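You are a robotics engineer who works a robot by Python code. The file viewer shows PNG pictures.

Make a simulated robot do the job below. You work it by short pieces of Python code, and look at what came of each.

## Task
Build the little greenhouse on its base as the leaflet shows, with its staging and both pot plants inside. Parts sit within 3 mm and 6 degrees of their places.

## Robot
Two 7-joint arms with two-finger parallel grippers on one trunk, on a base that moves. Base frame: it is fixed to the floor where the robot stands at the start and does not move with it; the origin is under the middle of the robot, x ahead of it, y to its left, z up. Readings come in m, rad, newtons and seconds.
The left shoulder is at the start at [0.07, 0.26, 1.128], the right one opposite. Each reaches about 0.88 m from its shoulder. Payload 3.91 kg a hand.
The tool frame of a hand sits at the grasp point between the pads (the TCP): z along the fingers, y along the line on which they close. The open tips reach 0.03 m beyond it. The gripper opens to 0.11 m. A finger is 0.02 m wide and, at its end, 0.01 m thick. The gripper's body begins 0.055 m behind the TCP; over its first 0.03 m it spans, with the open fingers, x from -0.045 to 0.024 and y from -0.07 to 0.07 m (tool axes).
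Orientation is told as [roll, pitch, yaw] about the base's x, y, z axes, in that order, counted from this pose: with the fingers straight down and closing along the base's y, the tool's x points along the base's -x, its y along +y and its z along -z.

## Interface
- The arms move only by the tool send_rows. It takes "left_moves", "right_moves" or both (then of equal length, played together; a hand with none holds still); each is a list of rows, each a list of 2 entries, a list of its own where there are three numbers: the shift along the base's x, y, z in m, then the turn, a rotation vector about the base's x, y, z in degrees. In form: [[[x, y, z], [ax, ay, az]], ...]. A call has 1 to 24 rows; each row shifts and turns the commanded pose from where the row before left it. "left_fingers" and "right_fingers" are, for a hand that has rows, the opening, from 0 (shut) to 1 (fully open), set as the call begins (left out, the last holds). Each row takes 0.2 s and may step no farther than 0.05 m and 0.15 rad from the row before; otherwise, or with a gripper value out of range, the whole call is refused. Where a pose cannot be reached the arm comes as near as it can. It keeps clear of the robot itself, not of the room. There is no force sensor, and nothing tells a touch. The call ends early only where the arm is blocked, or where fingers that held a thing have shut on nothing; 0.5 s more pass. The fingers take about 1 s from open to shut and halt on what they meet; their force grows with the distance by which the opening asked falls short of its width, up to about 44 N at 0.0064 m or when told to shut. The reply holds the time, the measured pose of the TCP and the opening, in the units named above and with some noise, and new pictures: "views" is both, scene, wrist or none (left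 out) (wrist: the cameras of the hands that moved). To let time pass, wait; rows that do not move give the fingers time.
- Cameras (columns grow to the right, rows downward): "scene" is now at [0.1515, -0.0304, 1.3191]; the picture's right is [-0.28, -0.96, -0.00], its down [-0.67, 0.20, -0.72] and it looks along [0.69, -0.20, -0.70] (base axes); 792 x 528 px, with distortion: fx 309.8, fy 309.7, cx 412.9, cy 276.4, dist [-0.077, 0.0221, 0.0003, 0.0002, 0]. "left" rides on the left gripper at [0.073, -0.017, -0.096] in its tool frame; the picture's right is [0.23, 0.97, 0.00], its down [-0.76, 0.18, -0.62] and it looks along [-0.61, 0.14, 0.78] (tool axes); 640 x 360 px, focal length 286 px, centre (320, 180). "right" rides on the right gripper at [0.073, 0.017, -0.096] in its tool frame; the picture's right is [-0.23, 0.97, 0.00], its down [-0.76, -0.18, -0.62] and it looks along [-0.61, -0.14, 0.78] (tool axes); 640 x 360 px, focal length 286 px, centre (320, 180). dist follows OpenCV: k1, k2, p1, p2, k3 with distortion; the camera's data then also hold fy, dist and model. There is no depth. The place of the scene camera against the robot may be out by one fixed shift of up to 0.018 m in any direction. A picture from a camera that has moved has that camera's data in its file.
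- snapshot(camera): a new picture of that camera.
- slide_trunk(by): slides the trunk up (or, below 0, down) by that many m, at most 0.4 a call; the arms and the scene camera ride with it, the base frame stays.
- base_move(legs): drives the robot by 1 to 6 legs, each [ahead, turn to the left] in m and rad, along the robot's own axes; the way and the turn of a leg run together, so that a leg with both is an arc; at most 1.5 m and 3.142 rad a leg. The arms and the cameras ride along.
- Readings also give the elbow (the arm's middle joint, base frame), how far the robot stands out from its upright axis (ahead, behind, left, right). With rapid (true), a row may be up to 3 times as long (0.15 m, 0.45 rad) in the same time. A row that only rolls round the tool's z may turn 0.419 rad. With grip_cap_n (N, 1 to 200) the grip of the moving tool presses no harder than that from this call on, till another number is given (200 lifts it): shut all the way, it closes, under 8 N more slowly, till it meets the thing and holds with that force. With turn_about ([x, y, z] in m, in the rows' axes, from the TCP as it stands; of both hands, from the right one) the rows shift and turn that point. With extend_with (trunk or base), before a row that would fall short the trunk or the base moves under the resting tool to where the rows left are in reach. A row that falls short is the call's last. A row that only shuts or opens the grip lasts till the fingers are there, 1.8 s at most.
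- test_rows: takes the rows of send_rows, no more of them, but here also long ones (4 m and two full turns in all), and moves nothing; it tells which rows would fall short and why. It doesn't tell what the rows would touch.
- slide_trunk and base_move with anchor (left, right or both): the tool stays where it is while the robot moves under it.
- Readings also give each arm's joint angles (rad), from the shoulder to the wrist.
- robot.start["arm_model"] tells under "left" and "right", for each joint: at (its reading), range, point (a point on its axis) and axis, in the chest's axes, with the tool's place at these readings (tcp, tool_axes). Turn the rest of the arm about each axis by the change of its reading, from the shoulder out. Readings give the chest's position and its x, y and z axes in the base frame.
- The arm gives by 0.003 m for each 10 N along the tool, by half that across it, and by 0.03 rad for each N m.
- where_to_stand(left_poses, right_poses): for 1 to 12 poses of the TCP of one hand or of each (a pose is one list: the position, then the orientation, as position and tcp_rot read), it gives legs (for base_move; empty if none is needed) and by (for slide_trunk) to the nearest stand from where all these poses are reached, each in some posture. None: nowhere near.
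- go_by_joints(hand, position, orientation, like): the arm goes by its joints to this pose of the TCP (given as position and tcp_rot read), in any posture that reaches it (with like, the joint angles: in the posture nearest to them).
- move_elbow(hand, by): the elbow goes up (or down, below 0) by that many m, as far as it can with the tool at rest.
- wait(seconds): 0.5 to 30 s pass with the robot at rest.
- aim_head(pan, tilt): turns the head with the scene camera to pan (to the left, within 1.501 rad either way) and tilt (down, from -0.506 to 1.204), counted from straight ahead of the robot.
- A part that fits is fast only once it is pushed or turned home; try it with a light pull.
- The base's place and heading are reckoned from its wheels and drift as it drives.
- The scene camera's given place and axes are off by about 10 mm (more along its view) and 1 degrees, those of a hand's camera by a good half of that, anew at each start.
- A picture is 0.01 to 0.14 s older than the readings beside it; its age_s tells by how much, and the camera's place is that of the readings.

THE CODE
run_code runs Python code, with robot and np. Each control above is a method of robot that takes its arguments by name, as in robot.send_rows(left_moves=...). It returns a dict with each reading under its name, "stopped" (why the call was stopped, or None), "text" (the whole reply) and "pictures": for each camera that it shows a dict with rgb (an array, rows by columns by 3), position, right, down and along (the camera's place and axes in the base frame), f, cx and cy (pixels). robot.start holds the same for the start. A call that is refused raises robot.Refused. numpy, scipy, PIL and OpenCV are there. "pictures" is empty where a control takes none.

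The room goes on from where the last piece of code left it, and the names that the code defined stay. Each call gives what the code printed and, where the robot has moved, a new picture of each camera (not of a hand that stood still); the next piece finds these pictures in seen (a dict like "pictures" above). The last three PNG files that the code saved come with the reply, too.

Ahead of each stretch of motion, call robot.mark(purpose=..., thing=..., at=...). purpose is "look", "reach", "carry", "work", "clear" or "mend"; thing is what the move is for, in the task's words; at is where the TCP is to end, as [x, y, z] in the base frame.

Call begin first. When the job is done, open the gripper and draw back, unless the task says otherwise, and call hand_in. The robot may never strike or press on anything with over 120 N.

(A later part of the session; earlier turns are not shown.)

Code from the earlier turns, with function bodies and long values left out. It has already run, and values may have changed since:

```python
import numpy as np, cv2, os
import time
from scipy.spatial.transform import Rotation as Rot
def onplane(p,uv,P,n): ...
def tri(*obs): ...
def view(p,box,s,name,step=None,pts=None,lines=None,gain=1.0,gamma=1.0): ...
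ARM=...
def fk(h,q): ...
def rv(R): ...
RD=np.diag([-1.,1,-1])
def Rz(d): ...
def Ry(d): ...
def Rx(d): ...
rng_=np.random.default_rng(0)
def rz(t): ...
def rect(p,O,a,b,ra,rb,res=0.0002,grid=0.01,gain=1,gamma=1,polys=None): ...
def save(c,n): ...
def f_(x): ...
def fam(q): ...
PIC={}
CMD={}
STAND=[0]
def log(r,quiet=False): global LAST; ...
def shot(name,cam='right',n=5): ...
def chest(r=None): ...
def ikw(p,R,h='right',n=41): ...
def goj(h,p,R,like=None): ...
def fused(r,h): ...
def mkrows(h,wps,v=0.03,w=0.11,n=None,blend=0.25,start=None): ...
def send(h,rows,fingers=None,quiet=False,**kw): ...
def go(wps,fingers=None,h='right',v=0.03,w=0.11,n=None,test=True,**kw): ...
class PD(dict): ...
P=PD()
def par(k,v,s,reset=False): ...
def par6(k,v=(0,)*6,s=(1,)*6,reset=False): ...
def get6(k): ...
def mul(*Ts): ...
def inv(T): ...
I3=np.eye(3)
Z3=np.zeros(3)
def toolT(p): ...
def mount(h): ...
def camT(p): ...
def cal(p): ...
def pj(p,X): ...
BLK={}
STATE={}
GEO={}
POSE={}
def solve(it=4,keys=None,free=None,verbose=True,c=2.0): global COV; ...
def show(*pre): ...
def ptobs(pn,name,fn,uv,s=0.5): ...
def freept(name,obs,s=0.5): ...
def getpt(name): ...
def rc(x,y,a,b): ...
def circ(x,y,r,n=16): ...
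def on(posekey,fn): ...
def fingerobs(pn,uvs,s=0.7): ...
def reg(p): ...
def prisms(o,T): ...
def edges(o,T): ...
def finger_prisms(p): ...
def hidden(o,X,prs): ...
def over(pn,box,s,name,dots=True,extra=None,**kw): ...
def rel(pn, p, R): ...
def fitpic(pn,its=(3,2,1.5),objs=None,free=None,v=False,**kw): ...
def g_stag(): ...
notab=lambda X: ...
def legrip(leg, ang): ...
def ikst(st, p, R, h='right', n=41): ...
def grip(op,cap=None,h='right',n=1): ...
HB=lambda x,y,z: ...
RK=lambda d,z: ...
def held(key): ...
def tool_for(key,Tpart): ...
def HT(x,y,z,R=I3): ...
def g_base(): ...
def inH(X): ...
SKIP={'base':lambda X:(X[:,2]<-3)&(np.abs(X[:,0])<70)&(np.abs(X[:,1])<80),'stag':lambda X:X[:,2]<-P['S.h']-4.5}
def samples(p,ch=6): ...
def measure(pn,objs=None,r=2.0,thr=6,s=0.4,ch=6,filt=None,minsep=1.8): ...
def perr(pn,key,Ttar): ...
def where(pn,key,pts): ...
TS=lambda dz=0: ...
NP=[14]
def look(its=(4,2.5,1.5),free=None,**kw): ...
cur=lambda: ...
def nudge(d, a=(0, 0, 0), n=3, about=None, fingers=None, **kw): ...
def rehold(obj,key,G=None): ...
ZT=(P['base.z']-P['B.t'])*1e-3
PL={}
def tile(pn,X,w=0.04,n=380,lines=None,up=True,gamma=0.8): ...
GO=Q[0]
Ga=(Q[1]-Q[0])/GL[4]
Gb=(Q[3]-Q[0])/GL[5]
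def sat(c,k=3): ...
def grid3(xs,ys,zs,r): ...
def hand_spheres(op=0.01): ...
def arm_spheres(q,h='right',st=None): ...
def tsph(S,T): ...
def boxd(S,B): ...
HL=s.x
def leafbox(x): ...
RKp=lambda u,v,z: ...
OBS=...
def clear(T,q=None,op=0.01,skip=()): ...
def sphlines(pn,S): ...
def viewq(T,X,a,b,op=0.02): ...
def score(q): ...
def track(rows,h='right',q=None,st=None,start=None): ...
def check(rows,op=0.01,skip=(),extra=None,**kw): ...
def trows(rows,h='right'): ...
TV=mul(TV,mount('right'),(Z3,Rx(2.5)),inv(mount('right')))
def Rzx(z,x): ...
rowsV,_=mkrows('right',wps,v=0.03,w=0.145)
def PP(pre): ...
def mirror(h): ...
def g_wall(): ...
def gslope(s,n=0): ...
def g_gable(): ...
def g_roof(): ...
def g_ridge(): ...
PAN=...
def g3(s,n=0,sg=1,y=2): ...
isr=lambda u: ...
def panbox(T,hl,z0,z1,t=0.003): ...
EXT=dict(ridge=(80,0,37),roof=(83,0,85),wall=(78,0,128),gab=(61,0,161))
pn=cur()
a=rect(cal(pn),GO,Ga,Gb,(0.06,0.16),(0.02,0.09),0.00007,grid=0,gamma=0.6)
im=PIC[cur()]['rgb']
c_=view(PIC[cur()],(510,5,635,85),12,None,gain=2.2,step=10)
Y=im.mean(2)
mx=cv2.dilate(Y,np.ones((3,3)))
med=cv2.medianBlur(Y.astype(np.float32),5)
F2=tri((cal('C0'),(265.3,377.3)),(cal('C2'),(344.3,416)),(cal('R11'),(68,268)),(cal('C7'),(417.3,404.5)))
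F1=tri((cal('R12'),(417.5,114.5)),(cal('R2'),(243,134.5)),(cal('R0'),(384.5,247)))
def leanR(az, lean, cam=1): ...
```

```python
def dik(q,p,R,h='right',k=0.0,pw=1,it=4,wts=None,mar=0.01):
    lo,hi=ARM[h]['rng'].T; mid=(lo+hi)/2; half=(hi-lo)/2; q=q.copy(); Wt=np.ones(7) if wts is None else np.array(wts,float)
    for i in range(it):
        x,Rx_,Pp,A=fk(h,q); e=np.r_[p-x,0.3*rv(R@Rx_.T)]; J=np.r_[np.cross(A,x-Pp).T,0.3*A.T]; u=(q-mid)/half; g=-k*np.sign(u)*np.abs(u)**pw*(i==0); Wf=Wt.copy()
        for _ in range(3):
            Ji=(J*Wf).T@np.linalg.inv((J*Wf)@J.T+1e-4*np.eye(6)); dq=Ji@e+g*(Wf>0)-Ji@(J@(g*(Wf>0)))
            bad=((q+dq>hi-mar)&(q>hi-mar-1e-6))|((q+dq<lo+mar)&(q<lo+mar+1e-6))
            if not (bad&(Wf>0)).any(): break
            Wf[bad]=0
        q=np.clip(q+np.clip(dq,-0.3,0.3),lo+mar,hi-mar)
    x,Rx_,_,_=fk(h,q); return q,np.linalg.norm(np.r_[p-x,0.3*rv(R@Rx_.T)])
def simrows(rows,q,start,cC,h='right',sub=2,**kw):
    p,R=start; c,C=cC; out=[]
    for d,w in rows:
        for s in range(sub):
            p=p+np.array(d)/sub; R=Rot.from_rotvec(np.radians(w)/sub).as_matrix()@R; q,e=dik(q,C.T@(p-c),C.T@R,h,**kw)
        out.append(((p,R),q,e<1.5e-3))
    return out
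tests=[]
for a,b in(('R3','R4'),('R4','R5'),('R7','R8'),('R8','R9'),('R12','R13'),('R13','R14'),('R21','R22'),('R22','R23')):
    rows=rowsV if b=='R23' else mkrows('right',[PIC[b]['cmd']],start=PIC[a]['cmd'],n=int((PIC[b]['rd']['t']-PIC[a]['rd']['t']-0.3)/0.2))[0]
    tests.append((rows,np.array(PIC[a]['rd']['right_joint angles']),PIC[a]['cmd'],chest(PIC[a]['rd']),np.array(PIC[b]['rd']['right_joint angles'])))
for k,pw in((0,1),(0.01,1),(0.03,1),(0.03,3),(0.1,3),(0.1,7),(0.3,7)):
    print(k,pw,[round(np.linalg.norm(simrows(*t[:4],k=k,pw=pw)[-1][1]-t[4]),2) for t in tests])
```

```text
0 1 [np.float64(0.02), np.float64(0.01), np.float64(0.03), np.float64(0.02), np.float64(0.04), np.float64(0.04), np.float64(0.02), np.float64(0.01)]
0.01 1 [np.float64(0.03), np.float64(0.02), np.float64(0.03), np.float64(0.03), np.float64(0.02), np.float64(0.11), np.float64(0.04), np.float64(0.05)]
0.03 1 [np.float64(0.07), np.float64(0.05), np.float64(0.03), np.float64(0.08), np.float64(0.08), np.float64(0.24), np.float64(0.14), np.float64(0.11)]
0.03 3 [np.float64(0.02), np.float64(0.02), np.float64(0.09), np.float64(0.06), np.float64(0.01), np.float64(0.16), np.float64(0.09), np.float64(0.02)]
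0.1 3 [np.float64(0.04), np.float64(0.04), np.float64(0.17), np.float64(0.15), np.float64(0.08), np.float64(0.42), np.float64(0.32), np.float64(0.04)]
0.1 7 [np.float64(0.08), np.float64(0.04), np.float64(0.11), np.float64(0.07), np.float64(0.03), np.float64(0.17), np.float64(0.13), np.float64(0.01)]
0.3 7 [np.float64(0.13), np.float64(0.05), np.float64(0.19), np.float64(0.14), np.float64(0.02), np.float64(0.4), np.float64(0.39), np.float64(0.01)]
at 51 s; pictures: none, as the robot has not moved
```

```python
Q=f_(HL); HO=Q[0]; Ha=(Q[1]-Q[0])/HL[4]; Hb=(Q[3]-Q[0])/HL[5]; Hn=np.cross(Ha,Hb)
BL=onplane(cal('C0'),[(278,179),(292.5,176),(273,192),(280,193)],HO,Hn); print(BL,(BL-HO)@np.array([Ha,Hb]).T)
def track(rows,h='right',q=None,cC=None,start=None):
    return simrows(rows,np.array(LAST[h+'_joint angles']) if q is None else q,start or CMD[h],cC or chest(),h)
def marg(q,h='right'): lo,hi=ARM[h]['rng'].T; return min((q-lo).min(),(hi-q).min())
def arm_spheres(q,h='right',st=None,cC=None):
    c,C=cC or (chest() if st is None else (np.array([st[0],st[1],st[3]]),Rz(st[2]))); x,R,Pp,A=fk(h,q); Pp=Pp@C.T+c
    return np.array([np.r_[Pp[5],0.044],np.r_[Pp[4],0.054],np.r_[Pp[3],0.065]]+[np.r_[Pp[4]+(Pp[3]-Pp[4])*f,0.046] for f in(0.25,0.5,0.75)]+[np.r_[Pp[1]+(Pp[3]-Pp[1])*f,0.06] for f in(0.2,0.4,0.6,0.8)])
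def clear(T,q=None,op=0.01,skip=(),cC=None):
    S=tsph(hand_spheres(op),T)
    if q is not None: S=np.r_[S,arm_spheres(q,cC=cC)]
    return {k:boxd(S,B) for k,B in OBS.items() if k not in skip}
def check(rows,op=0.01,skip=(),extra=None,cC=None,quiet=False,**kw):
    m={}; S_=get6('st%d'%STAND[0]); tr=track(rows,cC=cC,**kw)
    for i,(T,q,ok) in enumerate(tr):
        T=mul(S_,T); cl=clear(T,q,op,skip,cC)
        if extra is not None: E=tsph(extra,T); cl={k:min(v,boxd(E,OBS[k])) for k,v in cl.items()}
        for k,v in cl.items():
            if k not in m or v<m[k][0]: m[k]=(v,i)
    if not quiet: print('rows',len(rows),{k:(round(v*1e3),i) for k,(v,i) in m.items() if v<0.05},'ok',all(t[2] for t in tr),'marg %.2f'%min(marg(t[1]) for t in tr),'end q',tr[-1][1].round(2))
    return tr[-1][1]
def odo(T): return mul(inv(get6('st%d'%STAND[0])),T)
c,C=chest(); cH=(c+[0,0,0.19],C)
# trunk up 0.19 with the arm riding, then toward the red plant
s0=(CMD['right'][0]+[0,0,0.19],CMD['right'][1]); q0=np.array(LAST['right_joint angles'])
for yaw in (40,100):
    rows,e=mkrows('right',[([0.66,-0.1,1.12],Rz(yaw)@RD)],start=s0); q1=check(rows,cC=cH,start=s0,q=q0)
def score2(q):
    if marg(q)<0.2: return -1
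    x,R,_,_=fk('right',q); T=(cH[1]@x+cH[0],cH[1]@R); v=[viewq(T,X,Ha,Hb)[0] for X in BL]
    if min(v[2:])<=0: return -1+0.1/(1+np.linalg.norm(T[0]-BL[2]))
    cl=min(clear(T,q,0.02,cC=cH).values())
    return min(v[2:])+0.3*min(v[:2])-200*max(0,0.025-cl)-0.25*np.sum((q-q1)**2*[1,1,1,1,1,1,0.2])+3
res=[]
for k in range(10):
    q=q1+rng_.normal(size=7)*[0.1,0.1,0.1,0.1,0.1,0.3,1.0]; s_=score2(q)
    for i in range(1500):
        q2=q+rng_.normal(size=7)*(0.2 if s_<0 else rng_.choice([0.08,0.03,0.01]))*[1,0.6,1,0.6,1.5,1.5,2]; s2=score2(q2)
        if s2>s_: q,s_=q2,s2
    res.append((s_,q))
res.sort(key=lambda x:-x[0])
for s_,q in res[:6]:
    x,R,_,_=fk('right',q); T=(cH[1]@x+cH[0],cH[1]@R); print(round(s_,2),q.round(2),T[0],'z',T[1][:,2],'x',T[1][:,0],[(round(float(v),2),u.round(0)) for v,u in [viewq(T,X,Ha,Hb) for X in BL]])
```

```text
[[0.7288 0.0472 1.0354]
 [0.7326 0.0201 1.0354]
 [0.7163 0.0613 1.0169]
 [0.7158 0.0494 1.013 ]] [[0.272  0.2661]
 [0.2993 0.266 ]
 [0.2562 0.2449]
 [0.268  0.2403]]
rows 25 {} ok False marg 0.01 end q [-0.73  2.56 -0.24  2.5  -0.24 -0.17  2.62]
rows 25 {} ok False marg 0.01 end q [-0.73  2.56 -0.24  2.5  -0.24 -0.17  1.57]
4.55 [-0.39  2.19 -0.48  2.31 -0.26 -0.2   2.39] [ 0.7892 -0.134   1.1108] z [ 0.184   0.2184 -0.9584] x [-0.8419 -0.4682 -0.2683] [(1.34, array([612.,  49.])), (1.41, array([577.,  45.])), (1.26, array([623.,  21.])), (1.29, array([608.,  12.]))]
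4.39 [-0.56  2.34 -0.39  2.3  -0.02 -0.36  2.  ] [ 0.8273 -0.0765  1.1312] z [ 0.3413  0.2913 -0.8937] x [-0.4748 -0.7671 -0.4314] [(1.18, array([603.,  49.])), (1.35, array([586.,  23.])), (1.1, array([622.,  29.])), (1.16, array([619.,  10.]))]
4.29 [-0.95  2.11  0.12  2.04  0.1  -0.    1.01] [0.8217 0.0554 1.0949] z [ 0.0376  0.6752 -0.7367] x [ 0.4062 -0.6839 -0.606 ] [(1.34, array([558.,  88.])), (1.95, array([623.,  48.])), (1.09, array([555.,  72.])), (1.24, array([581.,  50.]))]
-1 [-0.82  2.84 -0.18  2.65 -0.3  -0.19  3.54] [ 0.6369 -0.1181  1.1338] z [-0.0672 -0.2694 -0.9607] x [-0.9955 -0.0462  0.0826] [(1.75, array([625., 222.])), (1.6, array([572., 223.])), (0.0, array([646., 191.])), (1.62, array([620., 186.]))]
-1 [-0.77  2.76 -0.26  2.62 -0.22 -0.04  1.24] [ 0.6211 -0.1218  1.1364] z [-0.2166 -0.2038 -0.9547] x [ 0.5921 -0.805   0.0375] [(1.17, array([ 77., 275.])), (1.27, array([ 71., 248.])), (0.98, array([104., 270.])), (0.99, array([107., 256.]))]
-1 [-0.79  2.64 -0.25  2.54 -0.24  0.15  0.29] [ 0.6059 -0.1241  1.1264] z [-0.4051 -0.1635 -0.8995] x [ 0.9136 -0.1089 -0.3917] [(0.0, array([-633., -115.])), (0.0, array([-602., -197.])), (0.0, array([-449.,  -58.])), (0.0, array([-402.,  -78.]))]
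at 51 s; pictures: none, as the robot has not moved
```

```python
def simseq(steps,q=None,T=None,cC=None,verbose=False,v=0.04,w=0.15,clr=False,op=0.02,skip=()):
    q=np.array(LAST['right_joint angles']) if q is None else q; T=T or CMD['right']; c,C=cC or chest(); mg=9; ok=True; L=0; cl=9; out=[]
    for s in steps:
        if isinstance(s[0],str):
            if s[0]=='ride': c=c+[0,0,s[1]]; T=(T[0]+[0,0,s[1]],T[1]); out.append(q); continue
            n=int(abs(s[1])/0.03)+1; tr=simrows([[[0,0,-s[1]/n],[0,0,0]]]*n,q,T,(c,C),sub=1); c=c+[0,0,s[1]]; cs=9
        else:
            rows,T2=mkrows('right',[s],v,w,start=T); tr=simrows(rows,q,T,(c,C),sub=1); T=T2
            cs=min((v_,k) for t in tr for k,v_ in clear(t[0],t[1],op,skip,(c,C)).items()) if clr else (9,''); cl=min(cl,cs[0])
        Qs=np.array([q]+[t[1] for t in tr]); L+=np.linalg.norm(np.diff(Qs[:,:6],axis=0),axis=1).sum(); m=min(marg(t[1]) for t in tr); mg=min(mg,m); o=all(t[2] for t in tr); ok&=o; q=tr[-1][1]; out.append(q)
        if verbose: print('  ',T[0].round(3),'tz %.2f'%c[2],o,'marg %.2f'%m,q.round(2),fam(q),'elbow',(C@fk('right',q)[2][3]+c).round(2),cs if clr else '')
        elif not ok: break
    return dict(ok=ok,mg=mg,L=L,q=q,T=T,cC=(c,C),cl=cl,qs=out)
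XR=np.r_[PL['red'][0][:2],0.85]; XP=np.r_[PL['purple'][0][:2],0.85]
t=time.time(); good=[]
for i in range(260):
    via=np.array([rng_.uniform(0.55,0.8),rng_.uniform(-0.62,-0.3),rng_.uniform(0.98,1.08)]); Rv=Rot.from_rotvec(np.r_[rng_.normal(size=2)*0.35,0]).as_matrix()@Rz(60)@RD
    dz=rng_.choice([0.18,0.21]); mode=rng_.integers(3)
    st=[[('ride',dz),(via,Rv)],[(via,Rv),('anchor',dz)],[(via,Rv),('ride',dz)]][mode]+[(XR+[0.02,-0.03,0.1],Rz(100)@RD),(XR,Rz(100)@RD)]
    r=simseq(st)
    if r['ok']: good.append((r['mg'],r['L'],mode,st,r))
print(time.time()-t,len(good)); good.sort(key=lambda g:-g[0]+0.02*g[1])
for g in good[:8]:
    v=[s for s in g[3] if not isinstance(s[0],str)][0]; print(round(g[0],2),round(g[1],1),g[2],v[0],v[1][:,2],[q.round(1) for q in g[4]['qs']])
```

```text
7.064281940460205 57
0.03 3.7 0 [ 0.7997 -0.4108  1.0249] [ 0.0033 -0.0937 -0.9956] [array([ 1.6,  2. , -1.9,  0.7, -0.6,  0. ,  1.1]), array([ 1.4,  1.8, -1.9,  1.7, -1.1, -0.1,  1. ]), array([ 1.2,  0.8, -2.4,  2.5, -0.9, -1. ,  1.9]), array([ 0.9,  0.7, -2.3,  2.1, -0.6, -1. ,  1.6])]
0.03 3.8 0 [ 0.7589 -0.351   1.0276] [-0.0463 -0.0286 -0.9985] [array([ 1.6,  2. , -1.9,  0.7, -0.6,  0. ,  1.1]), array([ 1.4,  1.9, -1.9,  1.9, -1.1, -0.1,  1.2]), array([ 1.2,  0.8, -2.4,  2.5, -0.9, -1. ,  1.9]), array([ 0.9,  0.8, -2.3,  2.1, -0.6, -1. ,  1.6])]
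0.03 3.9 0 [ 0.7797 -0.4529  1.0334] [-0.189  -0.0839 -0.9784] [array([ 1.6,  2. , -1.9,  0.7, -0.6,  0. ,  1.1]), array([ 1.3,  1.8, -1.9,  1.5, -1.2,  0.1,  0.9]), array([ 1.1,  0.9, -2.4,  2.5, -0.9, -1. ,  1.9]), array([ 0.9,  0.8, -2.2,  2.1, -0.7, -1. ,  1.6])]
0.03 4.0 0 [ 0.7318 -0.3295  1.0185] [-0.2854  0.0783 -0.9552] [array([ 1.6,  2. , -1.9,  0.7, -0.6,  0. ,  1.1]), array([ 1.4,  1.8, -2. ,  1.8, -1.2,  0.2,  1.2]), array([ 1.2,  0.8, -2.4,  2.5, -0.9, -1. ,  1.9]), array([ 0.9,  0.8, -2.3,  2.1, -0.6, -1. ,  1.6])]
0.03 4.1 0 [ 0.7663 -0.3953  0.9864] [-0.254   0.1019 -0.9618] [array([ 1.6,  2. , -1.9,  0.7, -0.6,  0. ,  1.1]), array([ 1.5,  1.7, -2.2,  1.5, -1. ,  0.3,  1. ]), array([ 1.2,  0.8, -2.5,  2.5, -0.7, -1. ,  1.9]), array([ 1. ,  0.7, -2.4,  2.1, -0.6, -1. ,  1.6])]
0.02 3.8 0 [ 0.6273 -0.4644  1.0004] [-0.0987 -0.5638 -0.82  ] [array([ 1.6,  2. , -1.9,  0.7, -0.6,  0. ,  1.1]), array([ 1.3,  1.8, -2.3,  2.1, -1.2, -0.6,  1.6]), array([ 1.1,  0.9, -2.3,  2.5, -0.9, -1. ,  1.9]), array([ 0.9,  0.8, -2.2,  2.1, -0.7, -1. ,  1.6])]
0.02 3.9 0 [ 0.7569 -0.3197  1.0467] [-0.0586 -0.3129 -0.948 ] [array([ 1.6,  2. , -1.9,  0.7, -0.6,  0. ,  1.1]), array([ 1.3,  1.7, -1.8,  2. , -1.4, -0.3,  1.6]), array([ 1. ,  0.9, -2.1,  2.5, -1.2, -1. ,  2. ]), array([ 0.7,  0.8, -1.9,  2.1, -0.8, -1. ,  1.5])]
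0.02 4.1 0 [ 0.6485 -0.5322  1.0653] [-0.3115 -0.2233 -0.9237] [array([ 1.6,  2. , -1.9,  0.7, -0.6,  0. ,  1.1]), array([ 1.1,  2. , -1.9,  1.7, -1.2,  0. ,  0.9]), array([ 1.2,  0.8, -2.4,  2.5, -0.9, -1. ,  1.9]), array([ 0.9,  0.7, -2.3,  2.1, -0.6, -1. ,  1.6])]
at 51 s; pictures: none, as the robot has not moved
```

```python
cH=(c+[0,0,0.21],C)
r=simseq([('ride',0.21),([0.77,-0.36,1.0],Rz(60)@RD),([0.62,-0.12,0.97],leanR(30,25,-1))],verbose=True); q1=r['q']
def score2(q):
    if marg(q)<0.22: return -1
    x,R,_,_=fk('right',q); T=(cH[1]@x+cH[0],cH[1]@R); v=[viewq(T,X,Ha,Hb)[0] for X in BL]
    if min(v[2:])<=0: return -1
    cl=min(clear(T,q,0.02,cC=cH).values())
    return min(v[2:])+0.4*min(v[:2])-100*max(0,0.025-cl)-0.2*np.sum((q-q1)**2*[1,1,1,1,1,1,0.2])+30
res=[]
for k in range(14):
    s_=-1
    for i in range(3000):
        q=q1+rng_.normal(size=7)*[0.2,0.25,0.2,0.15,0.4,0.5,1.5]; s_=score2(q)
        if s_>0: break
    for i in range(1500):
        q2=q+rng_.normal(size=7)*rng_.choice([0.06,0.025,0.01])*[1,0.6,1,0.6,1.5,1.5,2]; s2=score2(q2)
        if s2>s_: q,s_=q2,s2
    res.append((s_,q))
res.sort(key=lambda x:-x[0])
for s_,q in res[:6]:
    x,R,_,_=fk('right',q); T=(cH[1]@x+cH[0],cH[1]@R); print(round(s_,2),q.round(2),T[0],'z',T[1][:,2],'x',T[1][:,0],[(round(float(v),2),u.round(0)) for v,u in [viewq(T,X,Ha,Hb) for X in BL]])
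```

```text
[ 0.77 -0.36  1.  ] tz 1.41 True marg 0.43 [ 1.48  1.85 -2.1   1.81 -0.97 -0.11  1.14] Do elbow [ 0.61 -0.47  1.4 ] 
   [ 0.62 -0.12  0.97] tz 1.41 True marg 0.01 [ 0.37  1.16 -2.08  2.5   1.44 -1.06  0.58] Ci elbow [ 0.69 -0.35  1.24] 
39.34 [ 0.9   1.04 -2.15  1.99  0.48 -0.52 -2.39] [0.7042 0.063  0.9216] z [ 0.2281  0.6836 -0.6933] x [-0.0923  0.7241  0.6835] [(0.0, array([10441.,  -443.])), (0.0, array([13409.,  6752.])), (18.75, array([600.,  22.])), (15.44, array([595., 202.]))]
33.87 [ 0.55  1.03 -1.88  2.26  0.97 -0.38 -1.53] [0.6553 0.1063 1.0458] z [ 0.3206  0.8948 -0.3108] x [ 0.8838 -0.1644  0.4381] [(0.0, array([ 607., -127.])), (0.0, array([1211., -475.])), (4.3, array([548.,  13.])), (5.32, array([623.,  12.]))]
33.83 [ 0.84  1.04 -2.16  2.29  0.84 -0.54 -0.08] [0.6443 0.1012 1.0228] z [ 0.2163  0.8392 -0.4989] x [ 0.5645 -0.5244 -0.6374] [(0.0, array([-102.,   92.])), (0.0, array([-551.,   15.])), (4.03, array([61., 56.])), (5.43, array([17., 18.]))]
33.16 [ 0.42  1.15 -2.08  2.28  1.13 -0.48  2.55] [ 0.6299 -0.0306  0.9675] z [ 0.3789  0.6842 -0.6232] x [-0.6548  0.6741  0.3419] [(2.65, array([615.,  46.])), (2.65, array([614., 109.])), (2.4, array([555.,  20.])), (2.35, array([543.,  47.]))]
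33.15 [ 0.47  1.16 -1.89  2.28  1.   -0.12  0.17] [0.6499 0.0592 1.0634] z [ 0.2824  0.9357 -0.2115] x [ 0.2707 -0.2892 -0.9182] [(2.47, array([114.,  84.])), (3.6, array([17., 91.])), (2.4, array([166.,  34.])), (2.89, array([140.,  19.]))]
33.12 [ 0.4   1.23 -1.65  2.29  0.7  -0.2   0.09] [0.6578 0.0638 1.0569] z [ 0.2076  0.9242 -0.3205] x [ 0.4366 -0.3807 -0.8151] [(2.66, array([123.,  74.])), (4.36, array([16., 62.])), (2.37, array([192.,  33.])), (2.91, array([174.,  12.]))]
at 51 s; pictures: none, as the robot has not moved
```

```python
q1=np.array([1.0,1.1,-2.1,2.2,-0.3,-0.6,1.2])
def score2(q):
    if marg(q)<0.2: return -1
    x,R,_,_=fk('right',q); T=(cH[1]@x+cH[0],cH[1]@R); v=[viewq(T,X,Ha,Hb)[0] for X in BL]
    if min(v[2:])<=0: return -1
    if min(clear(T,q,0.02,cC=cH).values())<0.022 or (mul(T,mount('right'))[0]-HO)@Hn<0: return -1
    return min(v[2:])+0.4*min(v[:2])-0.1*np.sum((q-q1)**2*[1,1,1,1,1,1,0.2])+30
print(Hn); res=[]
for k in range(16):
    s_=-1
    for i in range(3000):
        q=q1+rng_.normal(size=7)*[0.3,0.3,0.2,0.15,0.6,0.5,1.5]; s_=score2(q)
        if s_>0: break
    for i in range(2000):
        q2=q+rng_.normal(size=7)*rng_.choice([0.06,0.025,0.01])*[1,0.6,1,0.6,1.5,1.5,2]; s2=score2(q2)
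        if s2>s_: q,s_=q2,s2
    res.append((s_,q))
res.sort(key=lambda x:-x[0])
for s_,q in res[:8]:
    x,R,_,_=fk('right',q); T=(cH[1]@x+cH[0],cH[1]@R); print(round(s_,2),q.round(2),T[0],'z',T[1][:,2],'x',T[1][:,0],[(round(float(v),2),u.round(0)) for v,u in [viewq(T,X,Ha,Hb) for X in BL]])
```

```text
[-0.8648 -0.1238  0.4865]
34.2 [ 1.42  1.02 -2.08  2.25 -0.57 -0.25  0.98] [0.6346 0.0799 1.029 ] z [-0.2631  0.4319 -0.8627] x [ 0.5595 -0.6601 -0.5012] [(0.0, array([-147.,   83.])), (0.0, array([-624., -198.])), (4.24, array([38., 71.])), (5.18, array([27., 17.]))]
33.73 [ 0.95  1.34 -1.83  2.28  0.09 -0.21  0.79] [0.6739 0.0727 1.0701] z [-0.0444  0.8414 -0.5386] x [ 0.179  -0.5237 -0.8329] [(3.11, array([126.,  92.])), (5.6, array([15., 64.])), (2.53, array([184.,  42.])), (3.11, array([166.,  12.]))]
33.68 [ 1.3   1.42 -2.06  2.31  0.13 -0.24  2.02] [0.7291 0.0707 1.124 ] z [ 0.1005  0.8665 -0.4889] x [-0.8191 -0.2069 -0.535 ] [(2.81, array([106.,  77.])), (3.66, array([ 19., 104.])), (2.62, array([108.,  17.])), (2.95, array([67., 11.]))]
33.38 [ 1.58  0.8  -2.09  2.19 -1.15  0.01  0.86] [0.6494 0.0122 1.0379] z [-0.2623 -0.1404 -0.9547] x [ 0.896  -0.4029 -0.1869] [(3.44, array([ 17., 112.])), (4.36, array([61., 19.])), (2.16, array([ 69., 132.])), (2.16, array([ 96., 104.]))]
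33.3 [ 0.52  1.28 -2.04  2.25  0.79 -0.39  2.78] [ 0.6385 -0.0377  0.9722] z [ 0.2504  0.7195 -0.6478] x [-0.6924  0.6008  0.3996] [(2.78, array([623.,  44.])), (2.85, array([622., 108.])), (2.42, array([559.,  19.])), (2.39, array([545.,  46.]))]
33.27 [ 1.5   1.08 -2.04  2.28 -0.53 -0.31  2.5 ] [0.6756 0.1063 1.0723] z [-0.1313  0.5533 -0.8226] x [-0.7913 -0.5583 -0.2492] [(2.7, array([113., 237.])), (3.4, array([ 18., 257.])), (2.27, array([147., 184.])), (2.44, array([114., 179.]))]
33.12 [ 0.57  1.44 -1.87  2.29  0.34 -0.4   2.78] [ 0.6505 -0.0597  0.9838] z [ 0.1393  0.6399 -0.7558] x [-0.8394  0.4812  0.2526] [(2.56, array([625.,  79.])), (2.59, array([604., 136.])), (2.27, array([577.,  42.])), (2.23, array([557.,  63.]))]
33.1 [ 1.38  1.44 -2.13  2.12  0.12  0.2   2.21] [0.7495 0.0591 1.1275] z [-0.0933  0.9169 -0.3881] x [-0.8946 -0.2483 -0.3716] [(2.5, array([105.,  66.])), (3.4, array([21., 87.])), (2.23, array([99., 18.])), (2.52, array([60., 12.]))]
at 51 s; pictures: none, as the robot has not moved
```

```python
x,R,_,_=fk('right',res[0][1]); TL=(cH[1]@x+cH[0]+0.005*Hn,cH[1]@R); TL=mul(TL,mount('right'),(Z3,Rx(3)@Ry(-1.5)),inv(mount('right'))); print([viewq(TL,X,Ha,Hb) for X in BL])
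Rm=Rzx([-0.33,0.2,-0.92],[0.35,-0.9,0])
WL=[(np.array([0.77,-0.37,1.0]),Rz(70)@RD),(np.array([0.62,-0.13,0.975]),Rm),(TL[0]+[-0.04,-0.01,0.0],TL[1])]
r=simseq([('ride',0.21)]+WL+[TL],verbose=True,clr=True)
def plantT(X,R,h=0.0245): return (np.r_[X[:2],X[2]+h]-0.024*R[:,2],R)
for name,R in dict(v100=Rz(100)@RD,l20_180=leanR(180,20,-1)@rz(np.pi/2),l20_90=leanR(100,20,-1),l20_315=leanR(315,20,1)).items():
    print(name); T=plantT(np.r_[PL['red'][0][:2],ZT],R); lean=np.degrees(np.arccos(-R[2,2])); az=np.degrees(np.arctan2(R[1,2],R[0,2])) if lean>1 else -40
    R2=Rz(-40-az)@R; T2=plantT(HB(20,23,26),R2)
    simseq([(T[0]+[0,0.01,0.06],R),T,(T[0]+[0,0,0.06],R),(T2[0]+[0,0,0.05],R2),T2],r['q'],r['T'],r['cC'],verbose=True,clr=True,op=0.04,skip=['red','table','stag'])
```

```text
[(0, array([-143.0699,   84.8025])), (0, array([-558.2929, -174.2125])), (np.float64(4.149152413495417), array([39.1958, 78.5485])), (np.float64(4.993284345842171), array([28.4458, 27.131 ]))]
   [ 0.77 -0.37  1.  ] tz 1.41 True marg 0.43 [ 1.42  1.86 -2.07  1.79 -0.93 -0.09  0.95] Do elbow [ 0.61 -0.47  1.41] (np.float64(0.10061420850458602), 'wall1')
   [ 0.62  -0.13   0.975] tz 1.41 True marg 0.29 [ 1.35  1.41 -2.26  2.23 -0.68 -0.15  0.95] Co elbow [ 0.73 -0.36  1.37] (np.float64(0.02819501038894978), 'leaf')
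   [0.594 0.069 1.026] tz 1.41 True marg 0.14 [ 1.39  0.96 -2.11  2.38 -0.59 -0.46  1.09] Co elbow [ 0.8  -0.21  1.35] (np.float64(0.026220067370841815), 'leaf')
   [0.634 0.079 1.026] tz 1.41 True marg 0.19 [ 1.44  0.99 -2.1   2.27 -0.61 -0.32  1.05] Co elbow [ 0.8  -0.21  1.36] (np.float64(0.024341810911740452), 'leaf')
v100
   [ 0.526 -0.069  0.908] tz 1.41 True marg 0.13 [ 1.12  0.61 -2.43  2.34 -0.85 -1.01  2.04] Co elbow [ 0.77 -0.1   1.25] (np.float64(0.02892263300927843), 'leaf')
   [ 0.526 -0.079  0.848] tz 1.41 True marg 0.16 [ 0.94  0.71 -2.35  2.14 -0.58 -0.98  1.62] Co elbow [ 0.76 -0.16  1.22] (np.float64(0.05539274440175497), 'leaf')
   [ 0.526 -0.079  0.908] tz 1.41 True marg 0.16 [ 1.08  0.67 -2.39  2.35 -0.85 -1.03  1.98] Co elbow [ 0.77 -0.13  1.24] (np.float64(0.060739782073371267), 'leaf')
   [ 0.969 -0.341  0.942] tz 1.41 True marg 0.17 [ 1.28  1.21 -2.29  0.84 -0.66  0.5   0.45] Bo elbow [ 0.76 -0.3   1.35] (np.float64(0.0001541286060348715), 'leaf')
   [ 0.969 -0.341  0.892] tz 1.41 True marg 0.29 [ 1.05  1.1  -2.25  0.66 -0.5   0.6   0.55] Bo elbow [ 0.76 -0.28  1.3 ] (np.float64(0.040920377835223024), 'wall')
l20_180
   [ 0.534 -0.069  0.907] tz 1.41 True marg 0.22 [ 1.13  0.89 -2.28  2.2  -0.66 -0.45  1.72] Co elbow [ 0.78 -0.2   1.28] (np.float64(0.02620331734718541), 'leaf')
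   [ 0.534 -0.079  0.847] tz 1.41 True marg 0.28 [ 1.    0.85 -2.28  2.01 -0.53 -0.41  1.57] Co elbow [ 0.77 -0.2   1.25] (np.float64(0.022497269360311642), 'leaf')
   [ 0.534 -0.079  0.907] tz 1.41 True marg 0.28 [ 1.12  0.92 -2.29  2.21 -0.65 -0.45  1.69] Co elbow [ 0.78 -0.21  1.28] (np.float64(0.03709321641187323), 'leaf')
   [ 0.963 -0.336  0.941] tz 1.41 True marg 0.01 [ 1.52  1.28 -2.56  1.26 -0.55 -0.1  -1.6 ] Co elbow [ 0.76 -0.32  1.38] (np.float64(-0.01843333949341963), 'leaf')
   [ 0.963 -0.336  0.891] tz 1.41 True marg 0.02 [ 1.29  1.16 -2.54  1.12 -0.39 -0.04 -1.5 ] Co elbow [ 0.77 -0.29  1.34] (np.float64(0.03359764442672383), 'base')
l20_90
   [ 0.528 -0.077  0.907] tz 1.41 True marg 0.16 [ 0.69  1.14 -2.18  2.3   0.17 -0.81  0.65] Ci elbow [ 0.72 -0.32  1.26] (np.float64(0.02819584532681163), 'leaf')
   [ 0.528 -0.087  0.847] tz 1.41 True marg 0.25 [ 0.6   1.05 -2.18  2.1   0.26 -0.69  0.63] Ci elbow [ 0.72 -0.3   1.23] (np.float64(0.05464149858056137), 'leaf')
   [ 0.528 -0.087  0.907] tz 1.41 True marg 0.21 [ 0.67  1.16 -2.18  2.3   0.21 -0.78  0.61] Ci elbow [ 0.72 -0.33  1.26] (np.float64(0.06802475749022291), 'leaf')
   [ 0.963 -0.336  0.941] tz 1.41 True marg 0.09 [ 1.07  1.36 -1.85  1.23 -0.73 -0.2   2.91] Co elbow [ 0.74 -0.35  1.35] (np.float64(0.021626417649960747), 'leaf')
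   [ 0.963 -0.336  0.891] tz 1.41 True marg 0.06 [ 0.95  1.25 -1.89  1.09 -0.6  -0.14  2.94] Co elbow [ 0.75 -0.32  1.32] (np.float64(0.04078694726146123), 'base')
l20_315
   [ 0.52  -0.063  0.907] tz 1.41 False marg 0.01 [ 1.09  0.03 -2.56  2.28 -1.46 -0.75  2.46] Co elbow [0.67 0.08 1.21] (np.float64(0.030810461962168356), 'leaf')
   [ 0.52  -0.073  0.847] tz 1.41 True marg 0.01 [ 0.98  0.12 -2.55  2.06 -1.34 -0.84  2.18] Co elbow [0.68 0.04 1.18] (np.float64(0.05833009747984159), 'leaf')
   [ 0.52  -0.073  0.907] tz 1.41 False marg 0.01 [ 1.08  0.06 -2.56  2.28 -1.46 -0.77  2.44] Co elbow [0.68 0.07 1.21] (np.float64(0.07161728667078096), 'leaf')
   [ 0.963 -0.336  0.941] tz 1.41 False marg 0.01 [ 1.47  1.29 -2.46  1.26 -0.58 -0.12 -0.07] Co elbow [ 0.75 -0.33  1.37] (np.float64(-0.007326120577738002), 'leaf')
   [ 0.963 -0.336  0.891] tz 1.41 True marg 0.10 [ 1.26  1.18 -2.46  1.12 -0.42 -0.05  0.03] Co elbow [ 0.77 -0.3   1.34] (np.float64(0.04078694726146112), 'base')
at 51 s; pictures: none, as the robot has not moved
```

```python
def trunk(dz,anchor=None):
    z0=LAST['chest position'][2]; r=log(robot.slide_trunk(by=dz,**({} if anchor is None else dict(anchor=anchor)))); CMD['right']=fused(r,'right'); return r
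robot.mark(purpose='look',thing='leaflet',at=TL[0].round(3).tolist())
trunk(0.21); pn=look()
rows,_=mkrows('right',[odo(T) for T in WL],v=0.035,w=0.13); check(rows,0.02)
if trows(rows):
    send('right',rows,0.02); NP[0]+=1; pn=cur(); reg(shot(pn,n=20))
    view(PIC[pn],(0,0,240,180),6,'a.png',pts=pj(PIC[pn],BL),gamma=0.7)
```

```text
t 53.6 R [ 0.8966 -0.7602  1.176 ] [-35.64 -32.2   12.61] op 0.0197 q [ 1.63  1.98 -1.85  0.7  -0.61 -0.    1.04] chest [0.2111, 0.0229, 1.4094]
R24 {} {}
   tool [ 0.8992 -0.7586  1.1749] est-cmd [ 0.66  0.01 -0.4 ] [-0.   -0.02 -0.02]
rows 28 {'leaf': (26, 21)} ok True marg 0.12 end q [ 1.39  0.97 -2.12  2.39 -0.59 -0.47  1.1 ]
t 58.9 R [ 0.6086 -0.0426  1.    ] [  7.56 -21.89 115.57] op 0.0197 q [ 1.31  1.26 -2.1   2.35 -0.69 -0.3   1.04] chest [0.2108, 0.0254, 1.4085]
t 60.2 R [0.5958 0.0665 1.0282] [ -4.53 -26.87 129.2 ] op 0.0197 q [ 1.35  0.99 -2.04  2.39 -0.65 -0.45  1.09] chest [0.2117, 0.0234, 1.409]
   meas-cmd mm [ 3.6 -0.5  1.7] deg [ 0.03 -0.07  0.27]
at 60 s; pictures: scene, right, left, a.png
```

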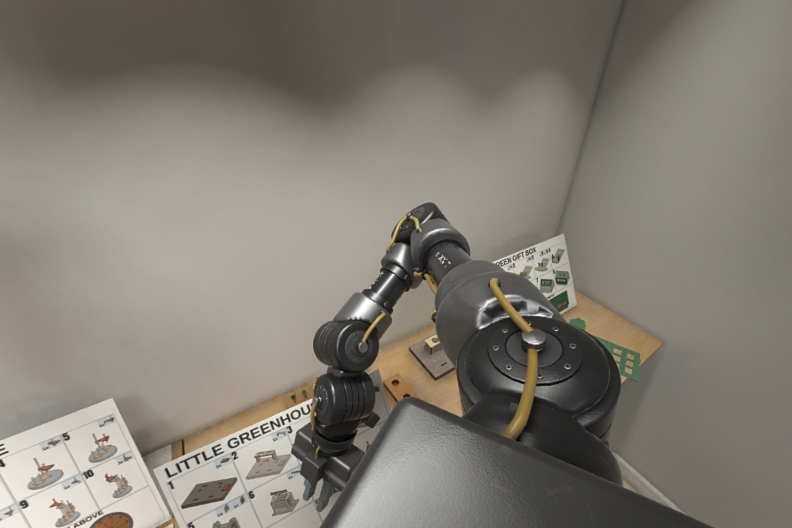

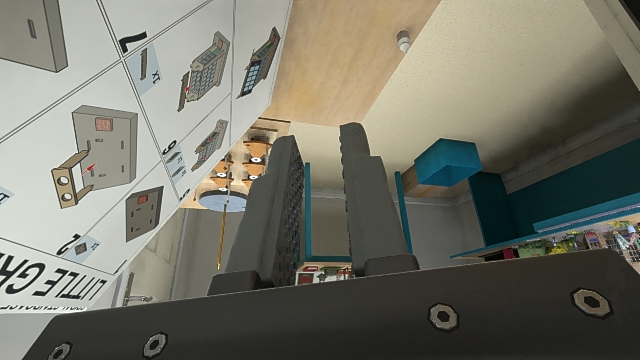

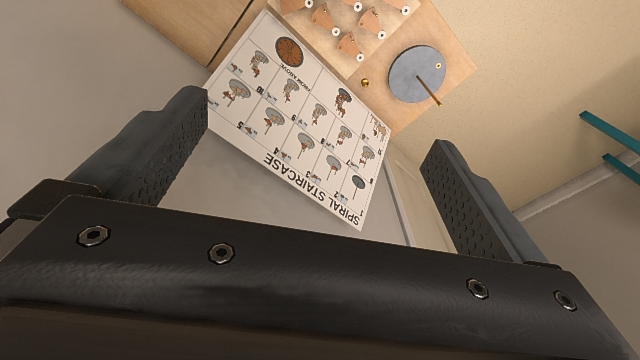

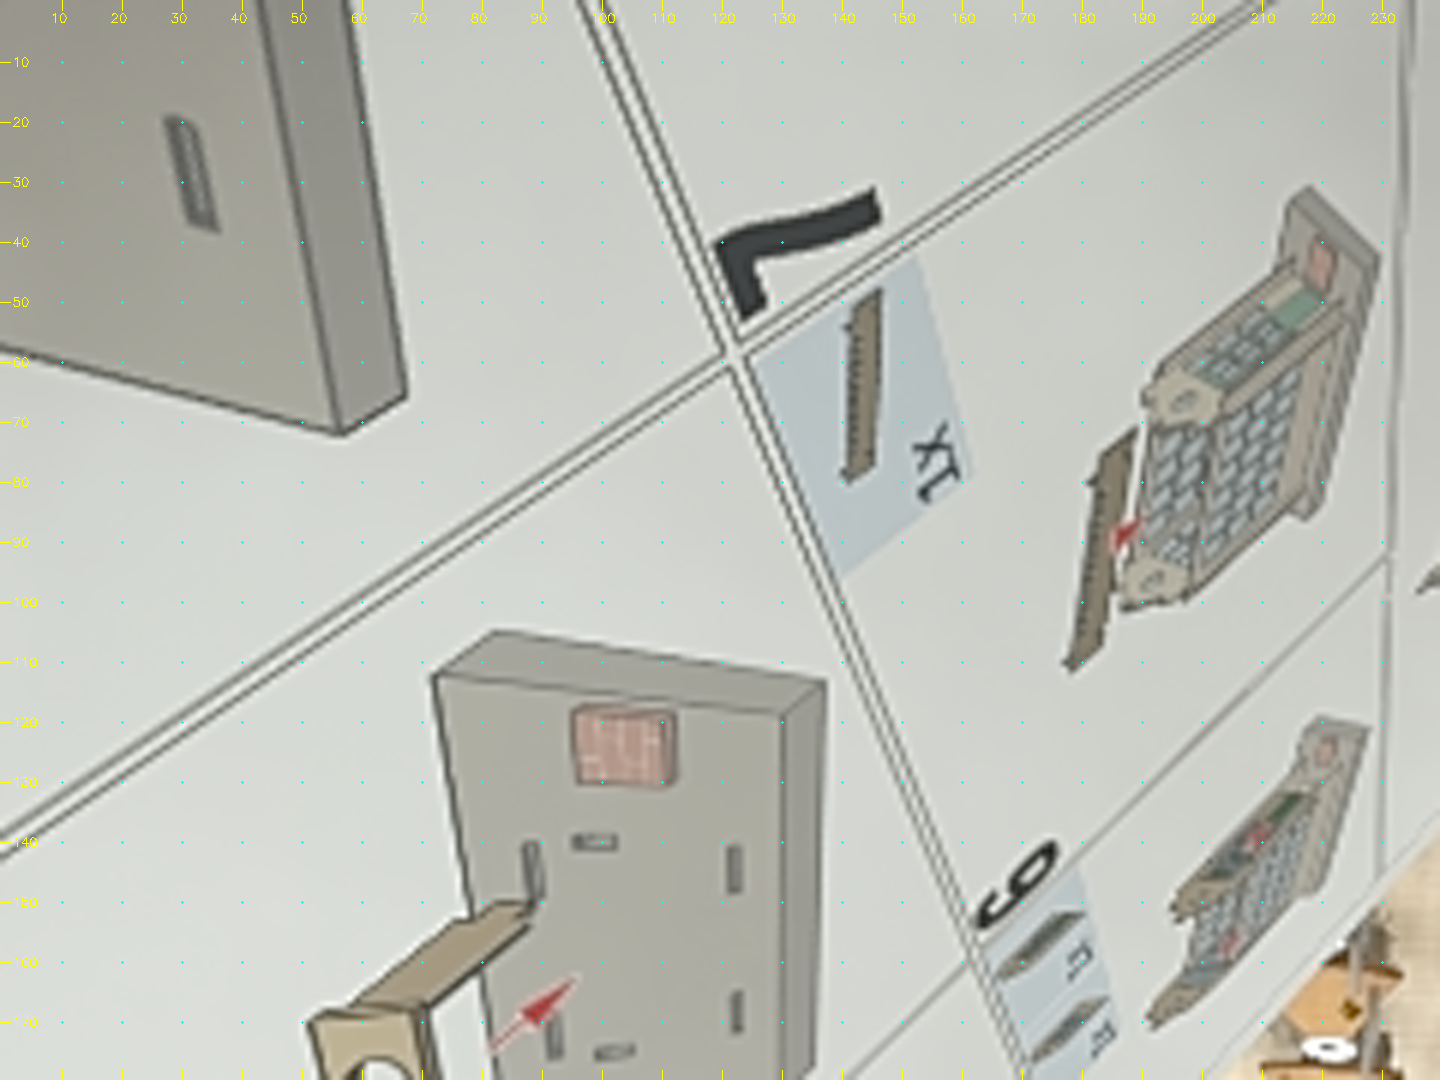

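```python
a=rect(cal(cur()),HO,Ha,Hb,(0.12,0.30),(0.12,0.29),0.0003); b=rect(cal('C0'),HO,Ha,Hb,(0.12,0.30),(0.12,0.29),0.0003); save(np.hstack([a,b]),'b.png')
X,e=tri((cal(cur()),(122,58.5)),(cal('C0'),(259.7,229.3))); off=(X-HO)@Hn; print(X,e,off)
d_=onplane(cal(cur()),(122,58.5),HO,Hn)-onplane(cal('C0'),(259.7,229.3),HO,Hn); print(d_); d_l=d_; d_=PP('D')
if abs(off)<0.008 and np.linalg.norm(d_l)<0.008:
    go([rel(cur(),TL[0]+0.7*d_l,TL[1])],v=0.012); NP[0]+=1; pn=cur(); reg(shot(pn,n=25))
    view(PIC[pn],(0,0,130,120),9,'a.png',gain=1.3,gamma=0.6)
```

```text
[0.6806 0.1011 0.9633] [array([ 0.3, -0.4]), array([-0.1, -0.1])] -0.00012054583125673171
[0.0002 0.0001 0.0004]
t 61.6 R [0.6303 0.0775 1.0244] [ -4.3  -26.99 128.57] op 0.0197 q [ 1.37  1.01 -2.01  2.28 -0.65 -0.34  1.05] chest [0.2117, 0.0232, 1.409]
   meas-cmd mm [ 1.9 -0.2 -0.7] deg [ 0.01 -0.07 -0.11]
at 62 s; pictures: scene, right, b.png, a.png
```

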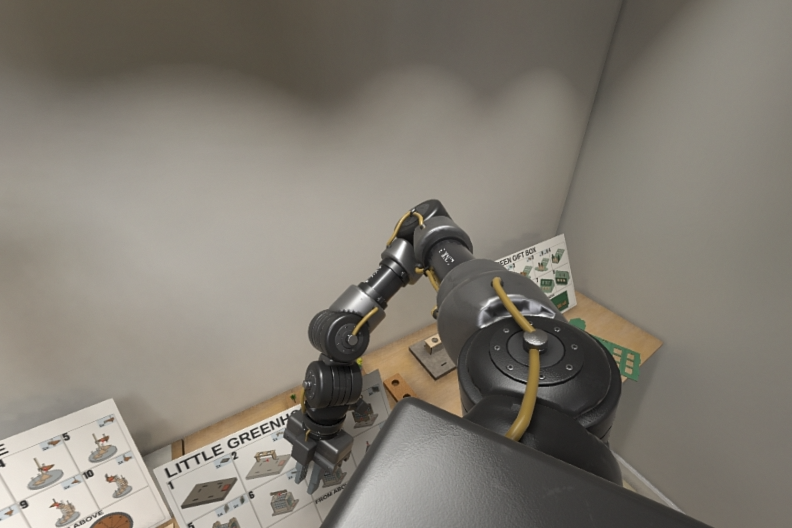

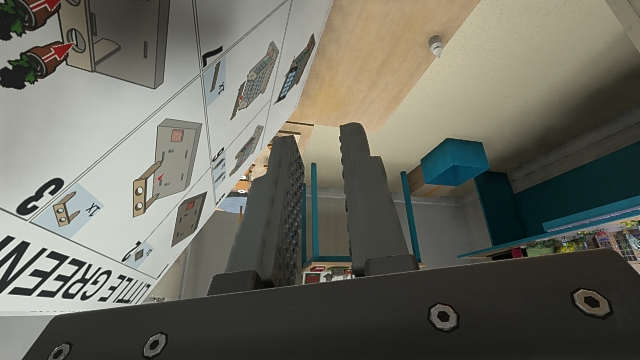

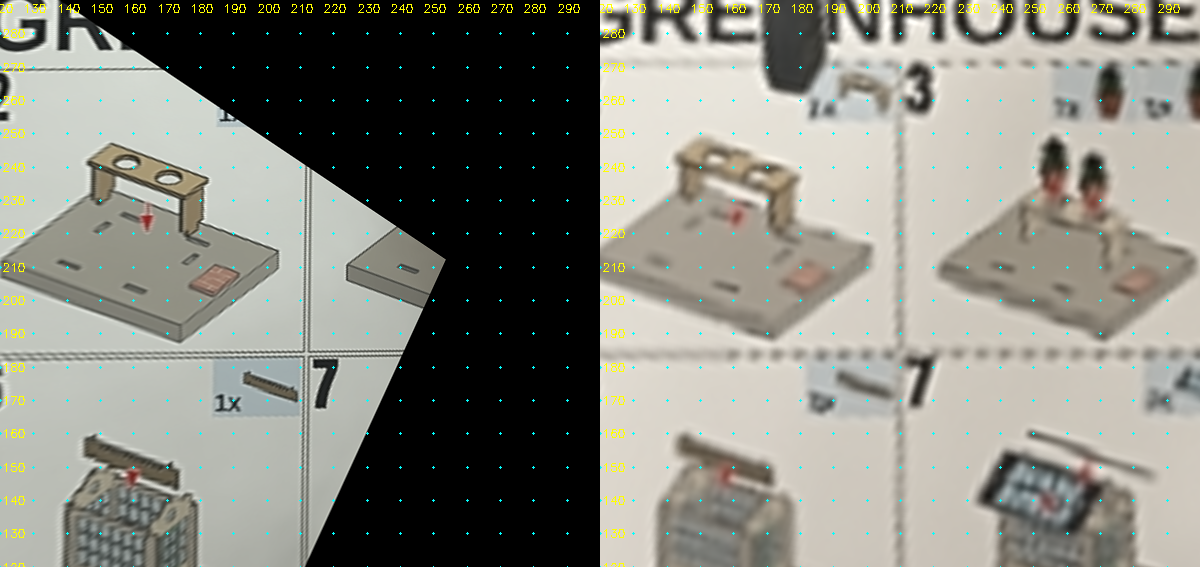

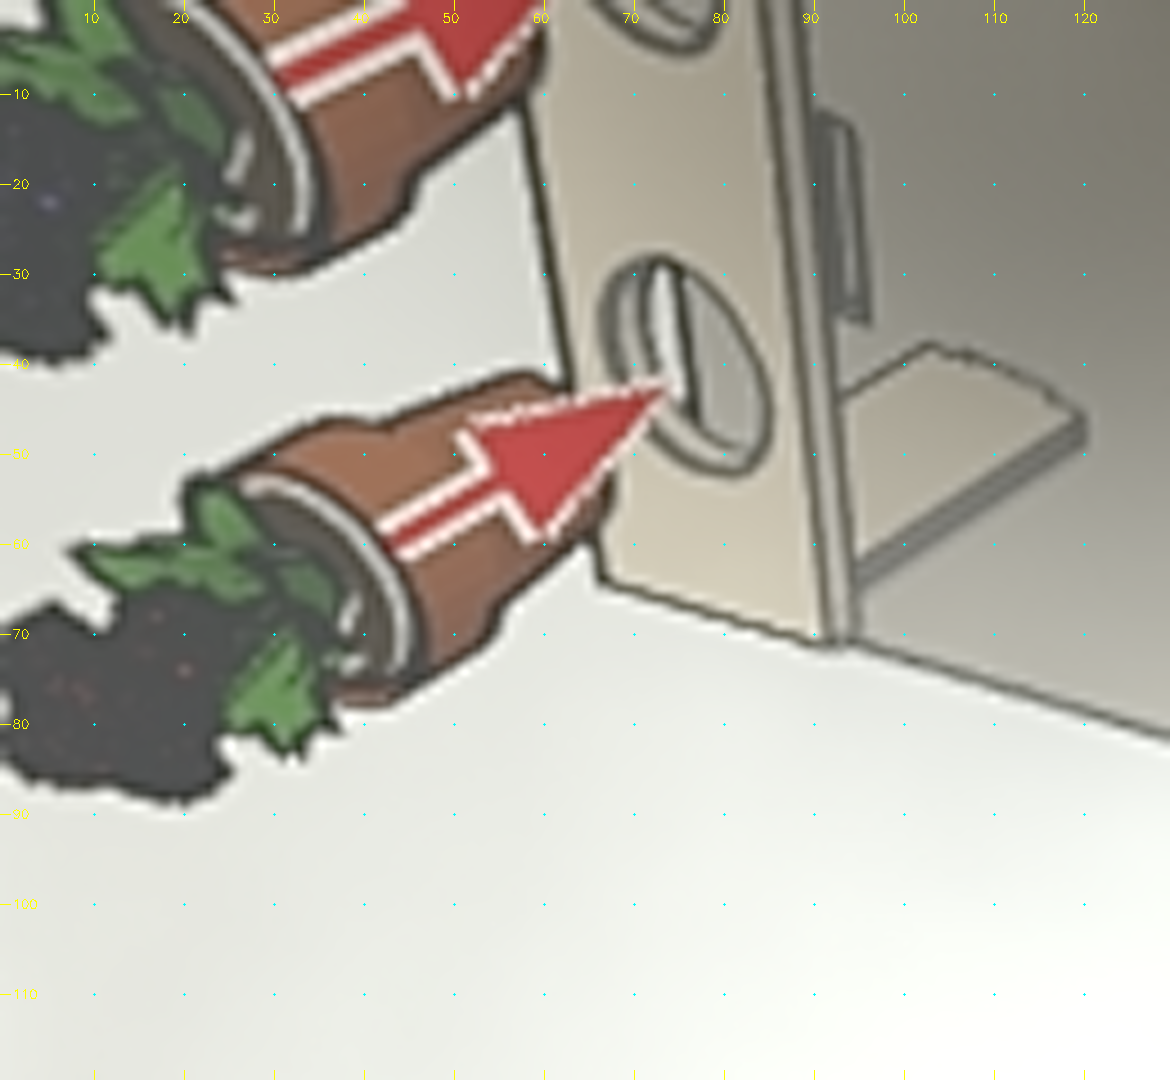

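```python
im=PIC[cur()]['rgb']; print((im[21:24,4:7]-np.median(im[16:30,0:9].reshape(-1,3),0)).sum((0,1)),(im[73:76,19:22]-np.median(im[70:84,4:22].reshape(-1,3),0)).sum((0,1)))
for k,v,s in(('r',12.7,0.5),('z0',16,1.5),('z1',26,1.5),('rb',8.5,0.7),('rt',10.3,0.7)): par('T.'+k,v,s)
def g_pot():
    g=PP('T'); cy=lambda r,a,b:([circ(0,0,r,20)],b-a,(np.array([0,0,(a+b)/2]),I3))
    return [cy(g('r'),g('z0'),g('z1')),cy(g('rb'),0,g('z0')+1),cy(11.5,32,52)]
for o in('red','purple'):
    GEO[o]=g_pot; SKIP[o]=lambda X:X[:,2]>29; par6(o+'0',(PL[o][0][0]*1e3,PL[o][0][1]*1e3,0,0,0,0),(4,4,0.2,0,0,0),True); POSE[o+'0']=lambda p,o=o:mul((np.array([0,0,(P['base.z']-P['B.t'])*1e-3]),I3),get6(o+'0')); STATE[o]=o+'0'
    for p in PIC.values():
        if 'state' in p: p['state'][o]=o+'0'
PP_=['R6','R7','R8','R9','R10','R11','R0','R1']
for r_ in(3,2,1.5):
    for pn in PP_: measure(pn,['red','purple'],r=r_,ch=4)
    solve(2,keys=lambda k:k[2:] in(('red',),('purple',)),free=lambda u:u.startswith(('T.','red0','purple0')))
show('T.','red0','purple0')
save(np.hstack([over('R8',(65,95,145,195),8,None),over('R7',(285,190,365,290),8,None)]),'a.png')
TR=plantT(POSE['red0'](None)[0],Rz(100)@RD)
robot.mark(purpose='reach',thing='red pot plant',at=TR[0].round(3).tolist())
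p,R=CMD['right']
rows,_=mkrows('right',[(p+[-0.05,-0.02,-0.035],R),odo((TR[0]+[0,0,0.05],TR[1]))],v=0.025); check(rows,0.05)
```

```text
[47.52 39.14 77.6 ] [45.58 15.84 13.12]
solve n 215 med 1.78 >3: 56 step 0.383
solve n 219 med 0.85 >3: 21 step 0.279
solve n 215 med 0.6 >3: 14 step 0.046
T. r=12.89(0.05) z0=17.35(0.17) z1=26.75(0.16) rb=8.88(0.17) rt=10.30(0.00)
red0 .x=524.68(0.08) .y=-77.68(0.10) .z=-0.22(0.16) .a=0.00(0.00) .b=0.00(0.00) .c=0.00(0.00)
purple0 .x=594.07(0.26) .y=-385.46(0.18) .z=-0.01(0.20) .a=0.00(0.00) .b=0.00(0.00) .c=0.00(0.00)
rows 11 {'leaf': (31, 0), 'red': (17, 10)} ok True marg 0.13 end q [ 1.04  0.68 -2.37  2.33 -0.84 -1.04  1.94]
at 62 s; pictures: a.png
```

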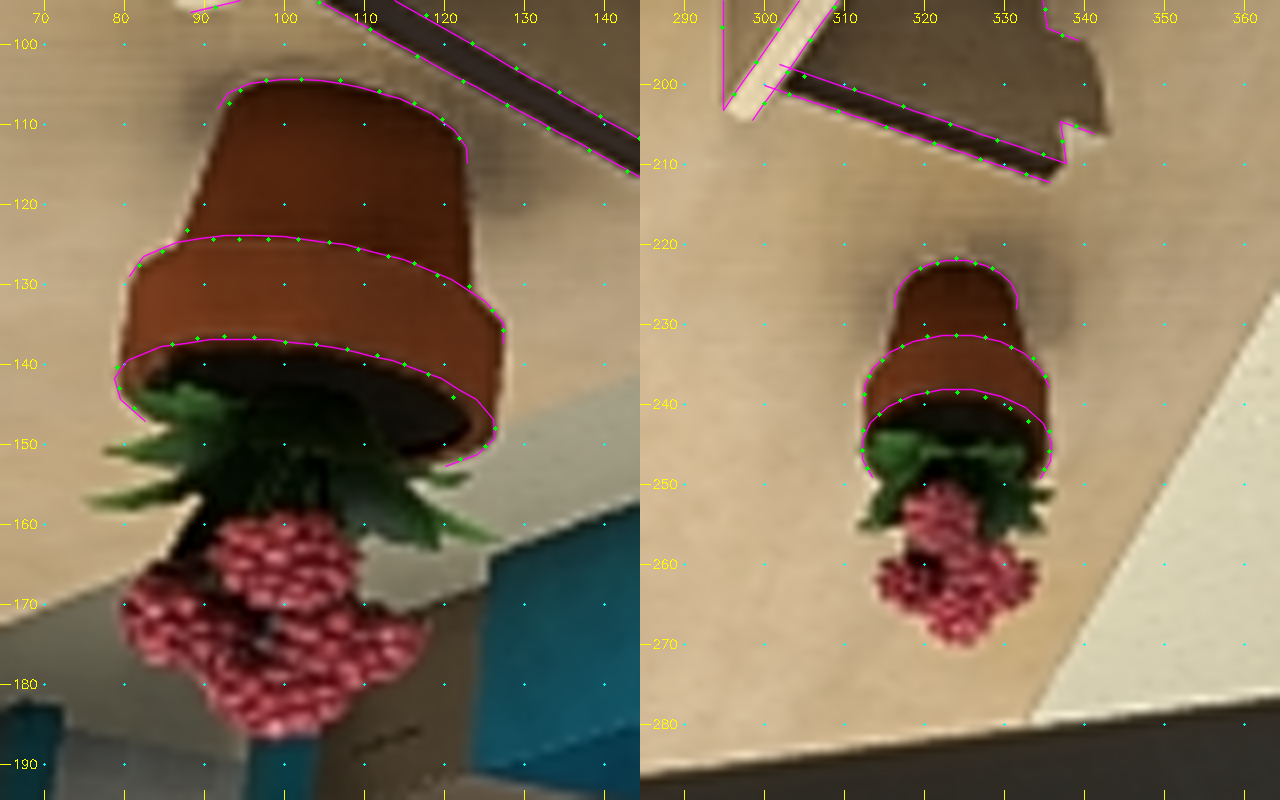

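```python
def act(objs): 
    return [o for o in objs]
if trows(rows):
    send('right',rows,0.058); pn=look(its=(5,3,2),objs=['red'],ch=4)
    over(pn,(200,20,440,200),5,'a.png',gamma=0.7)
```

```text
t 64.4 R [ 0.524  -0.0776  0.8992] [  0.06   0.11 100.04] op 0.0577 q [ 0.93  0.75 -2.17  2.32 -1.01 -1.03  1.94] chest [0.2116, 0.0229, 1.4092]
   meas-cmd mm [1.9 1.4 0.4] deg [-0.11  0.03  0.07]
R27 {'red': (29, 49)} {'red': 0.48}
   tool [ 0.5254 -0.0764  0.8983] est-cmd [0.72 1.24 0.1 ] [-0.16  0.07  0.01]
at 64 s; pictures: scene, right, a.png
```

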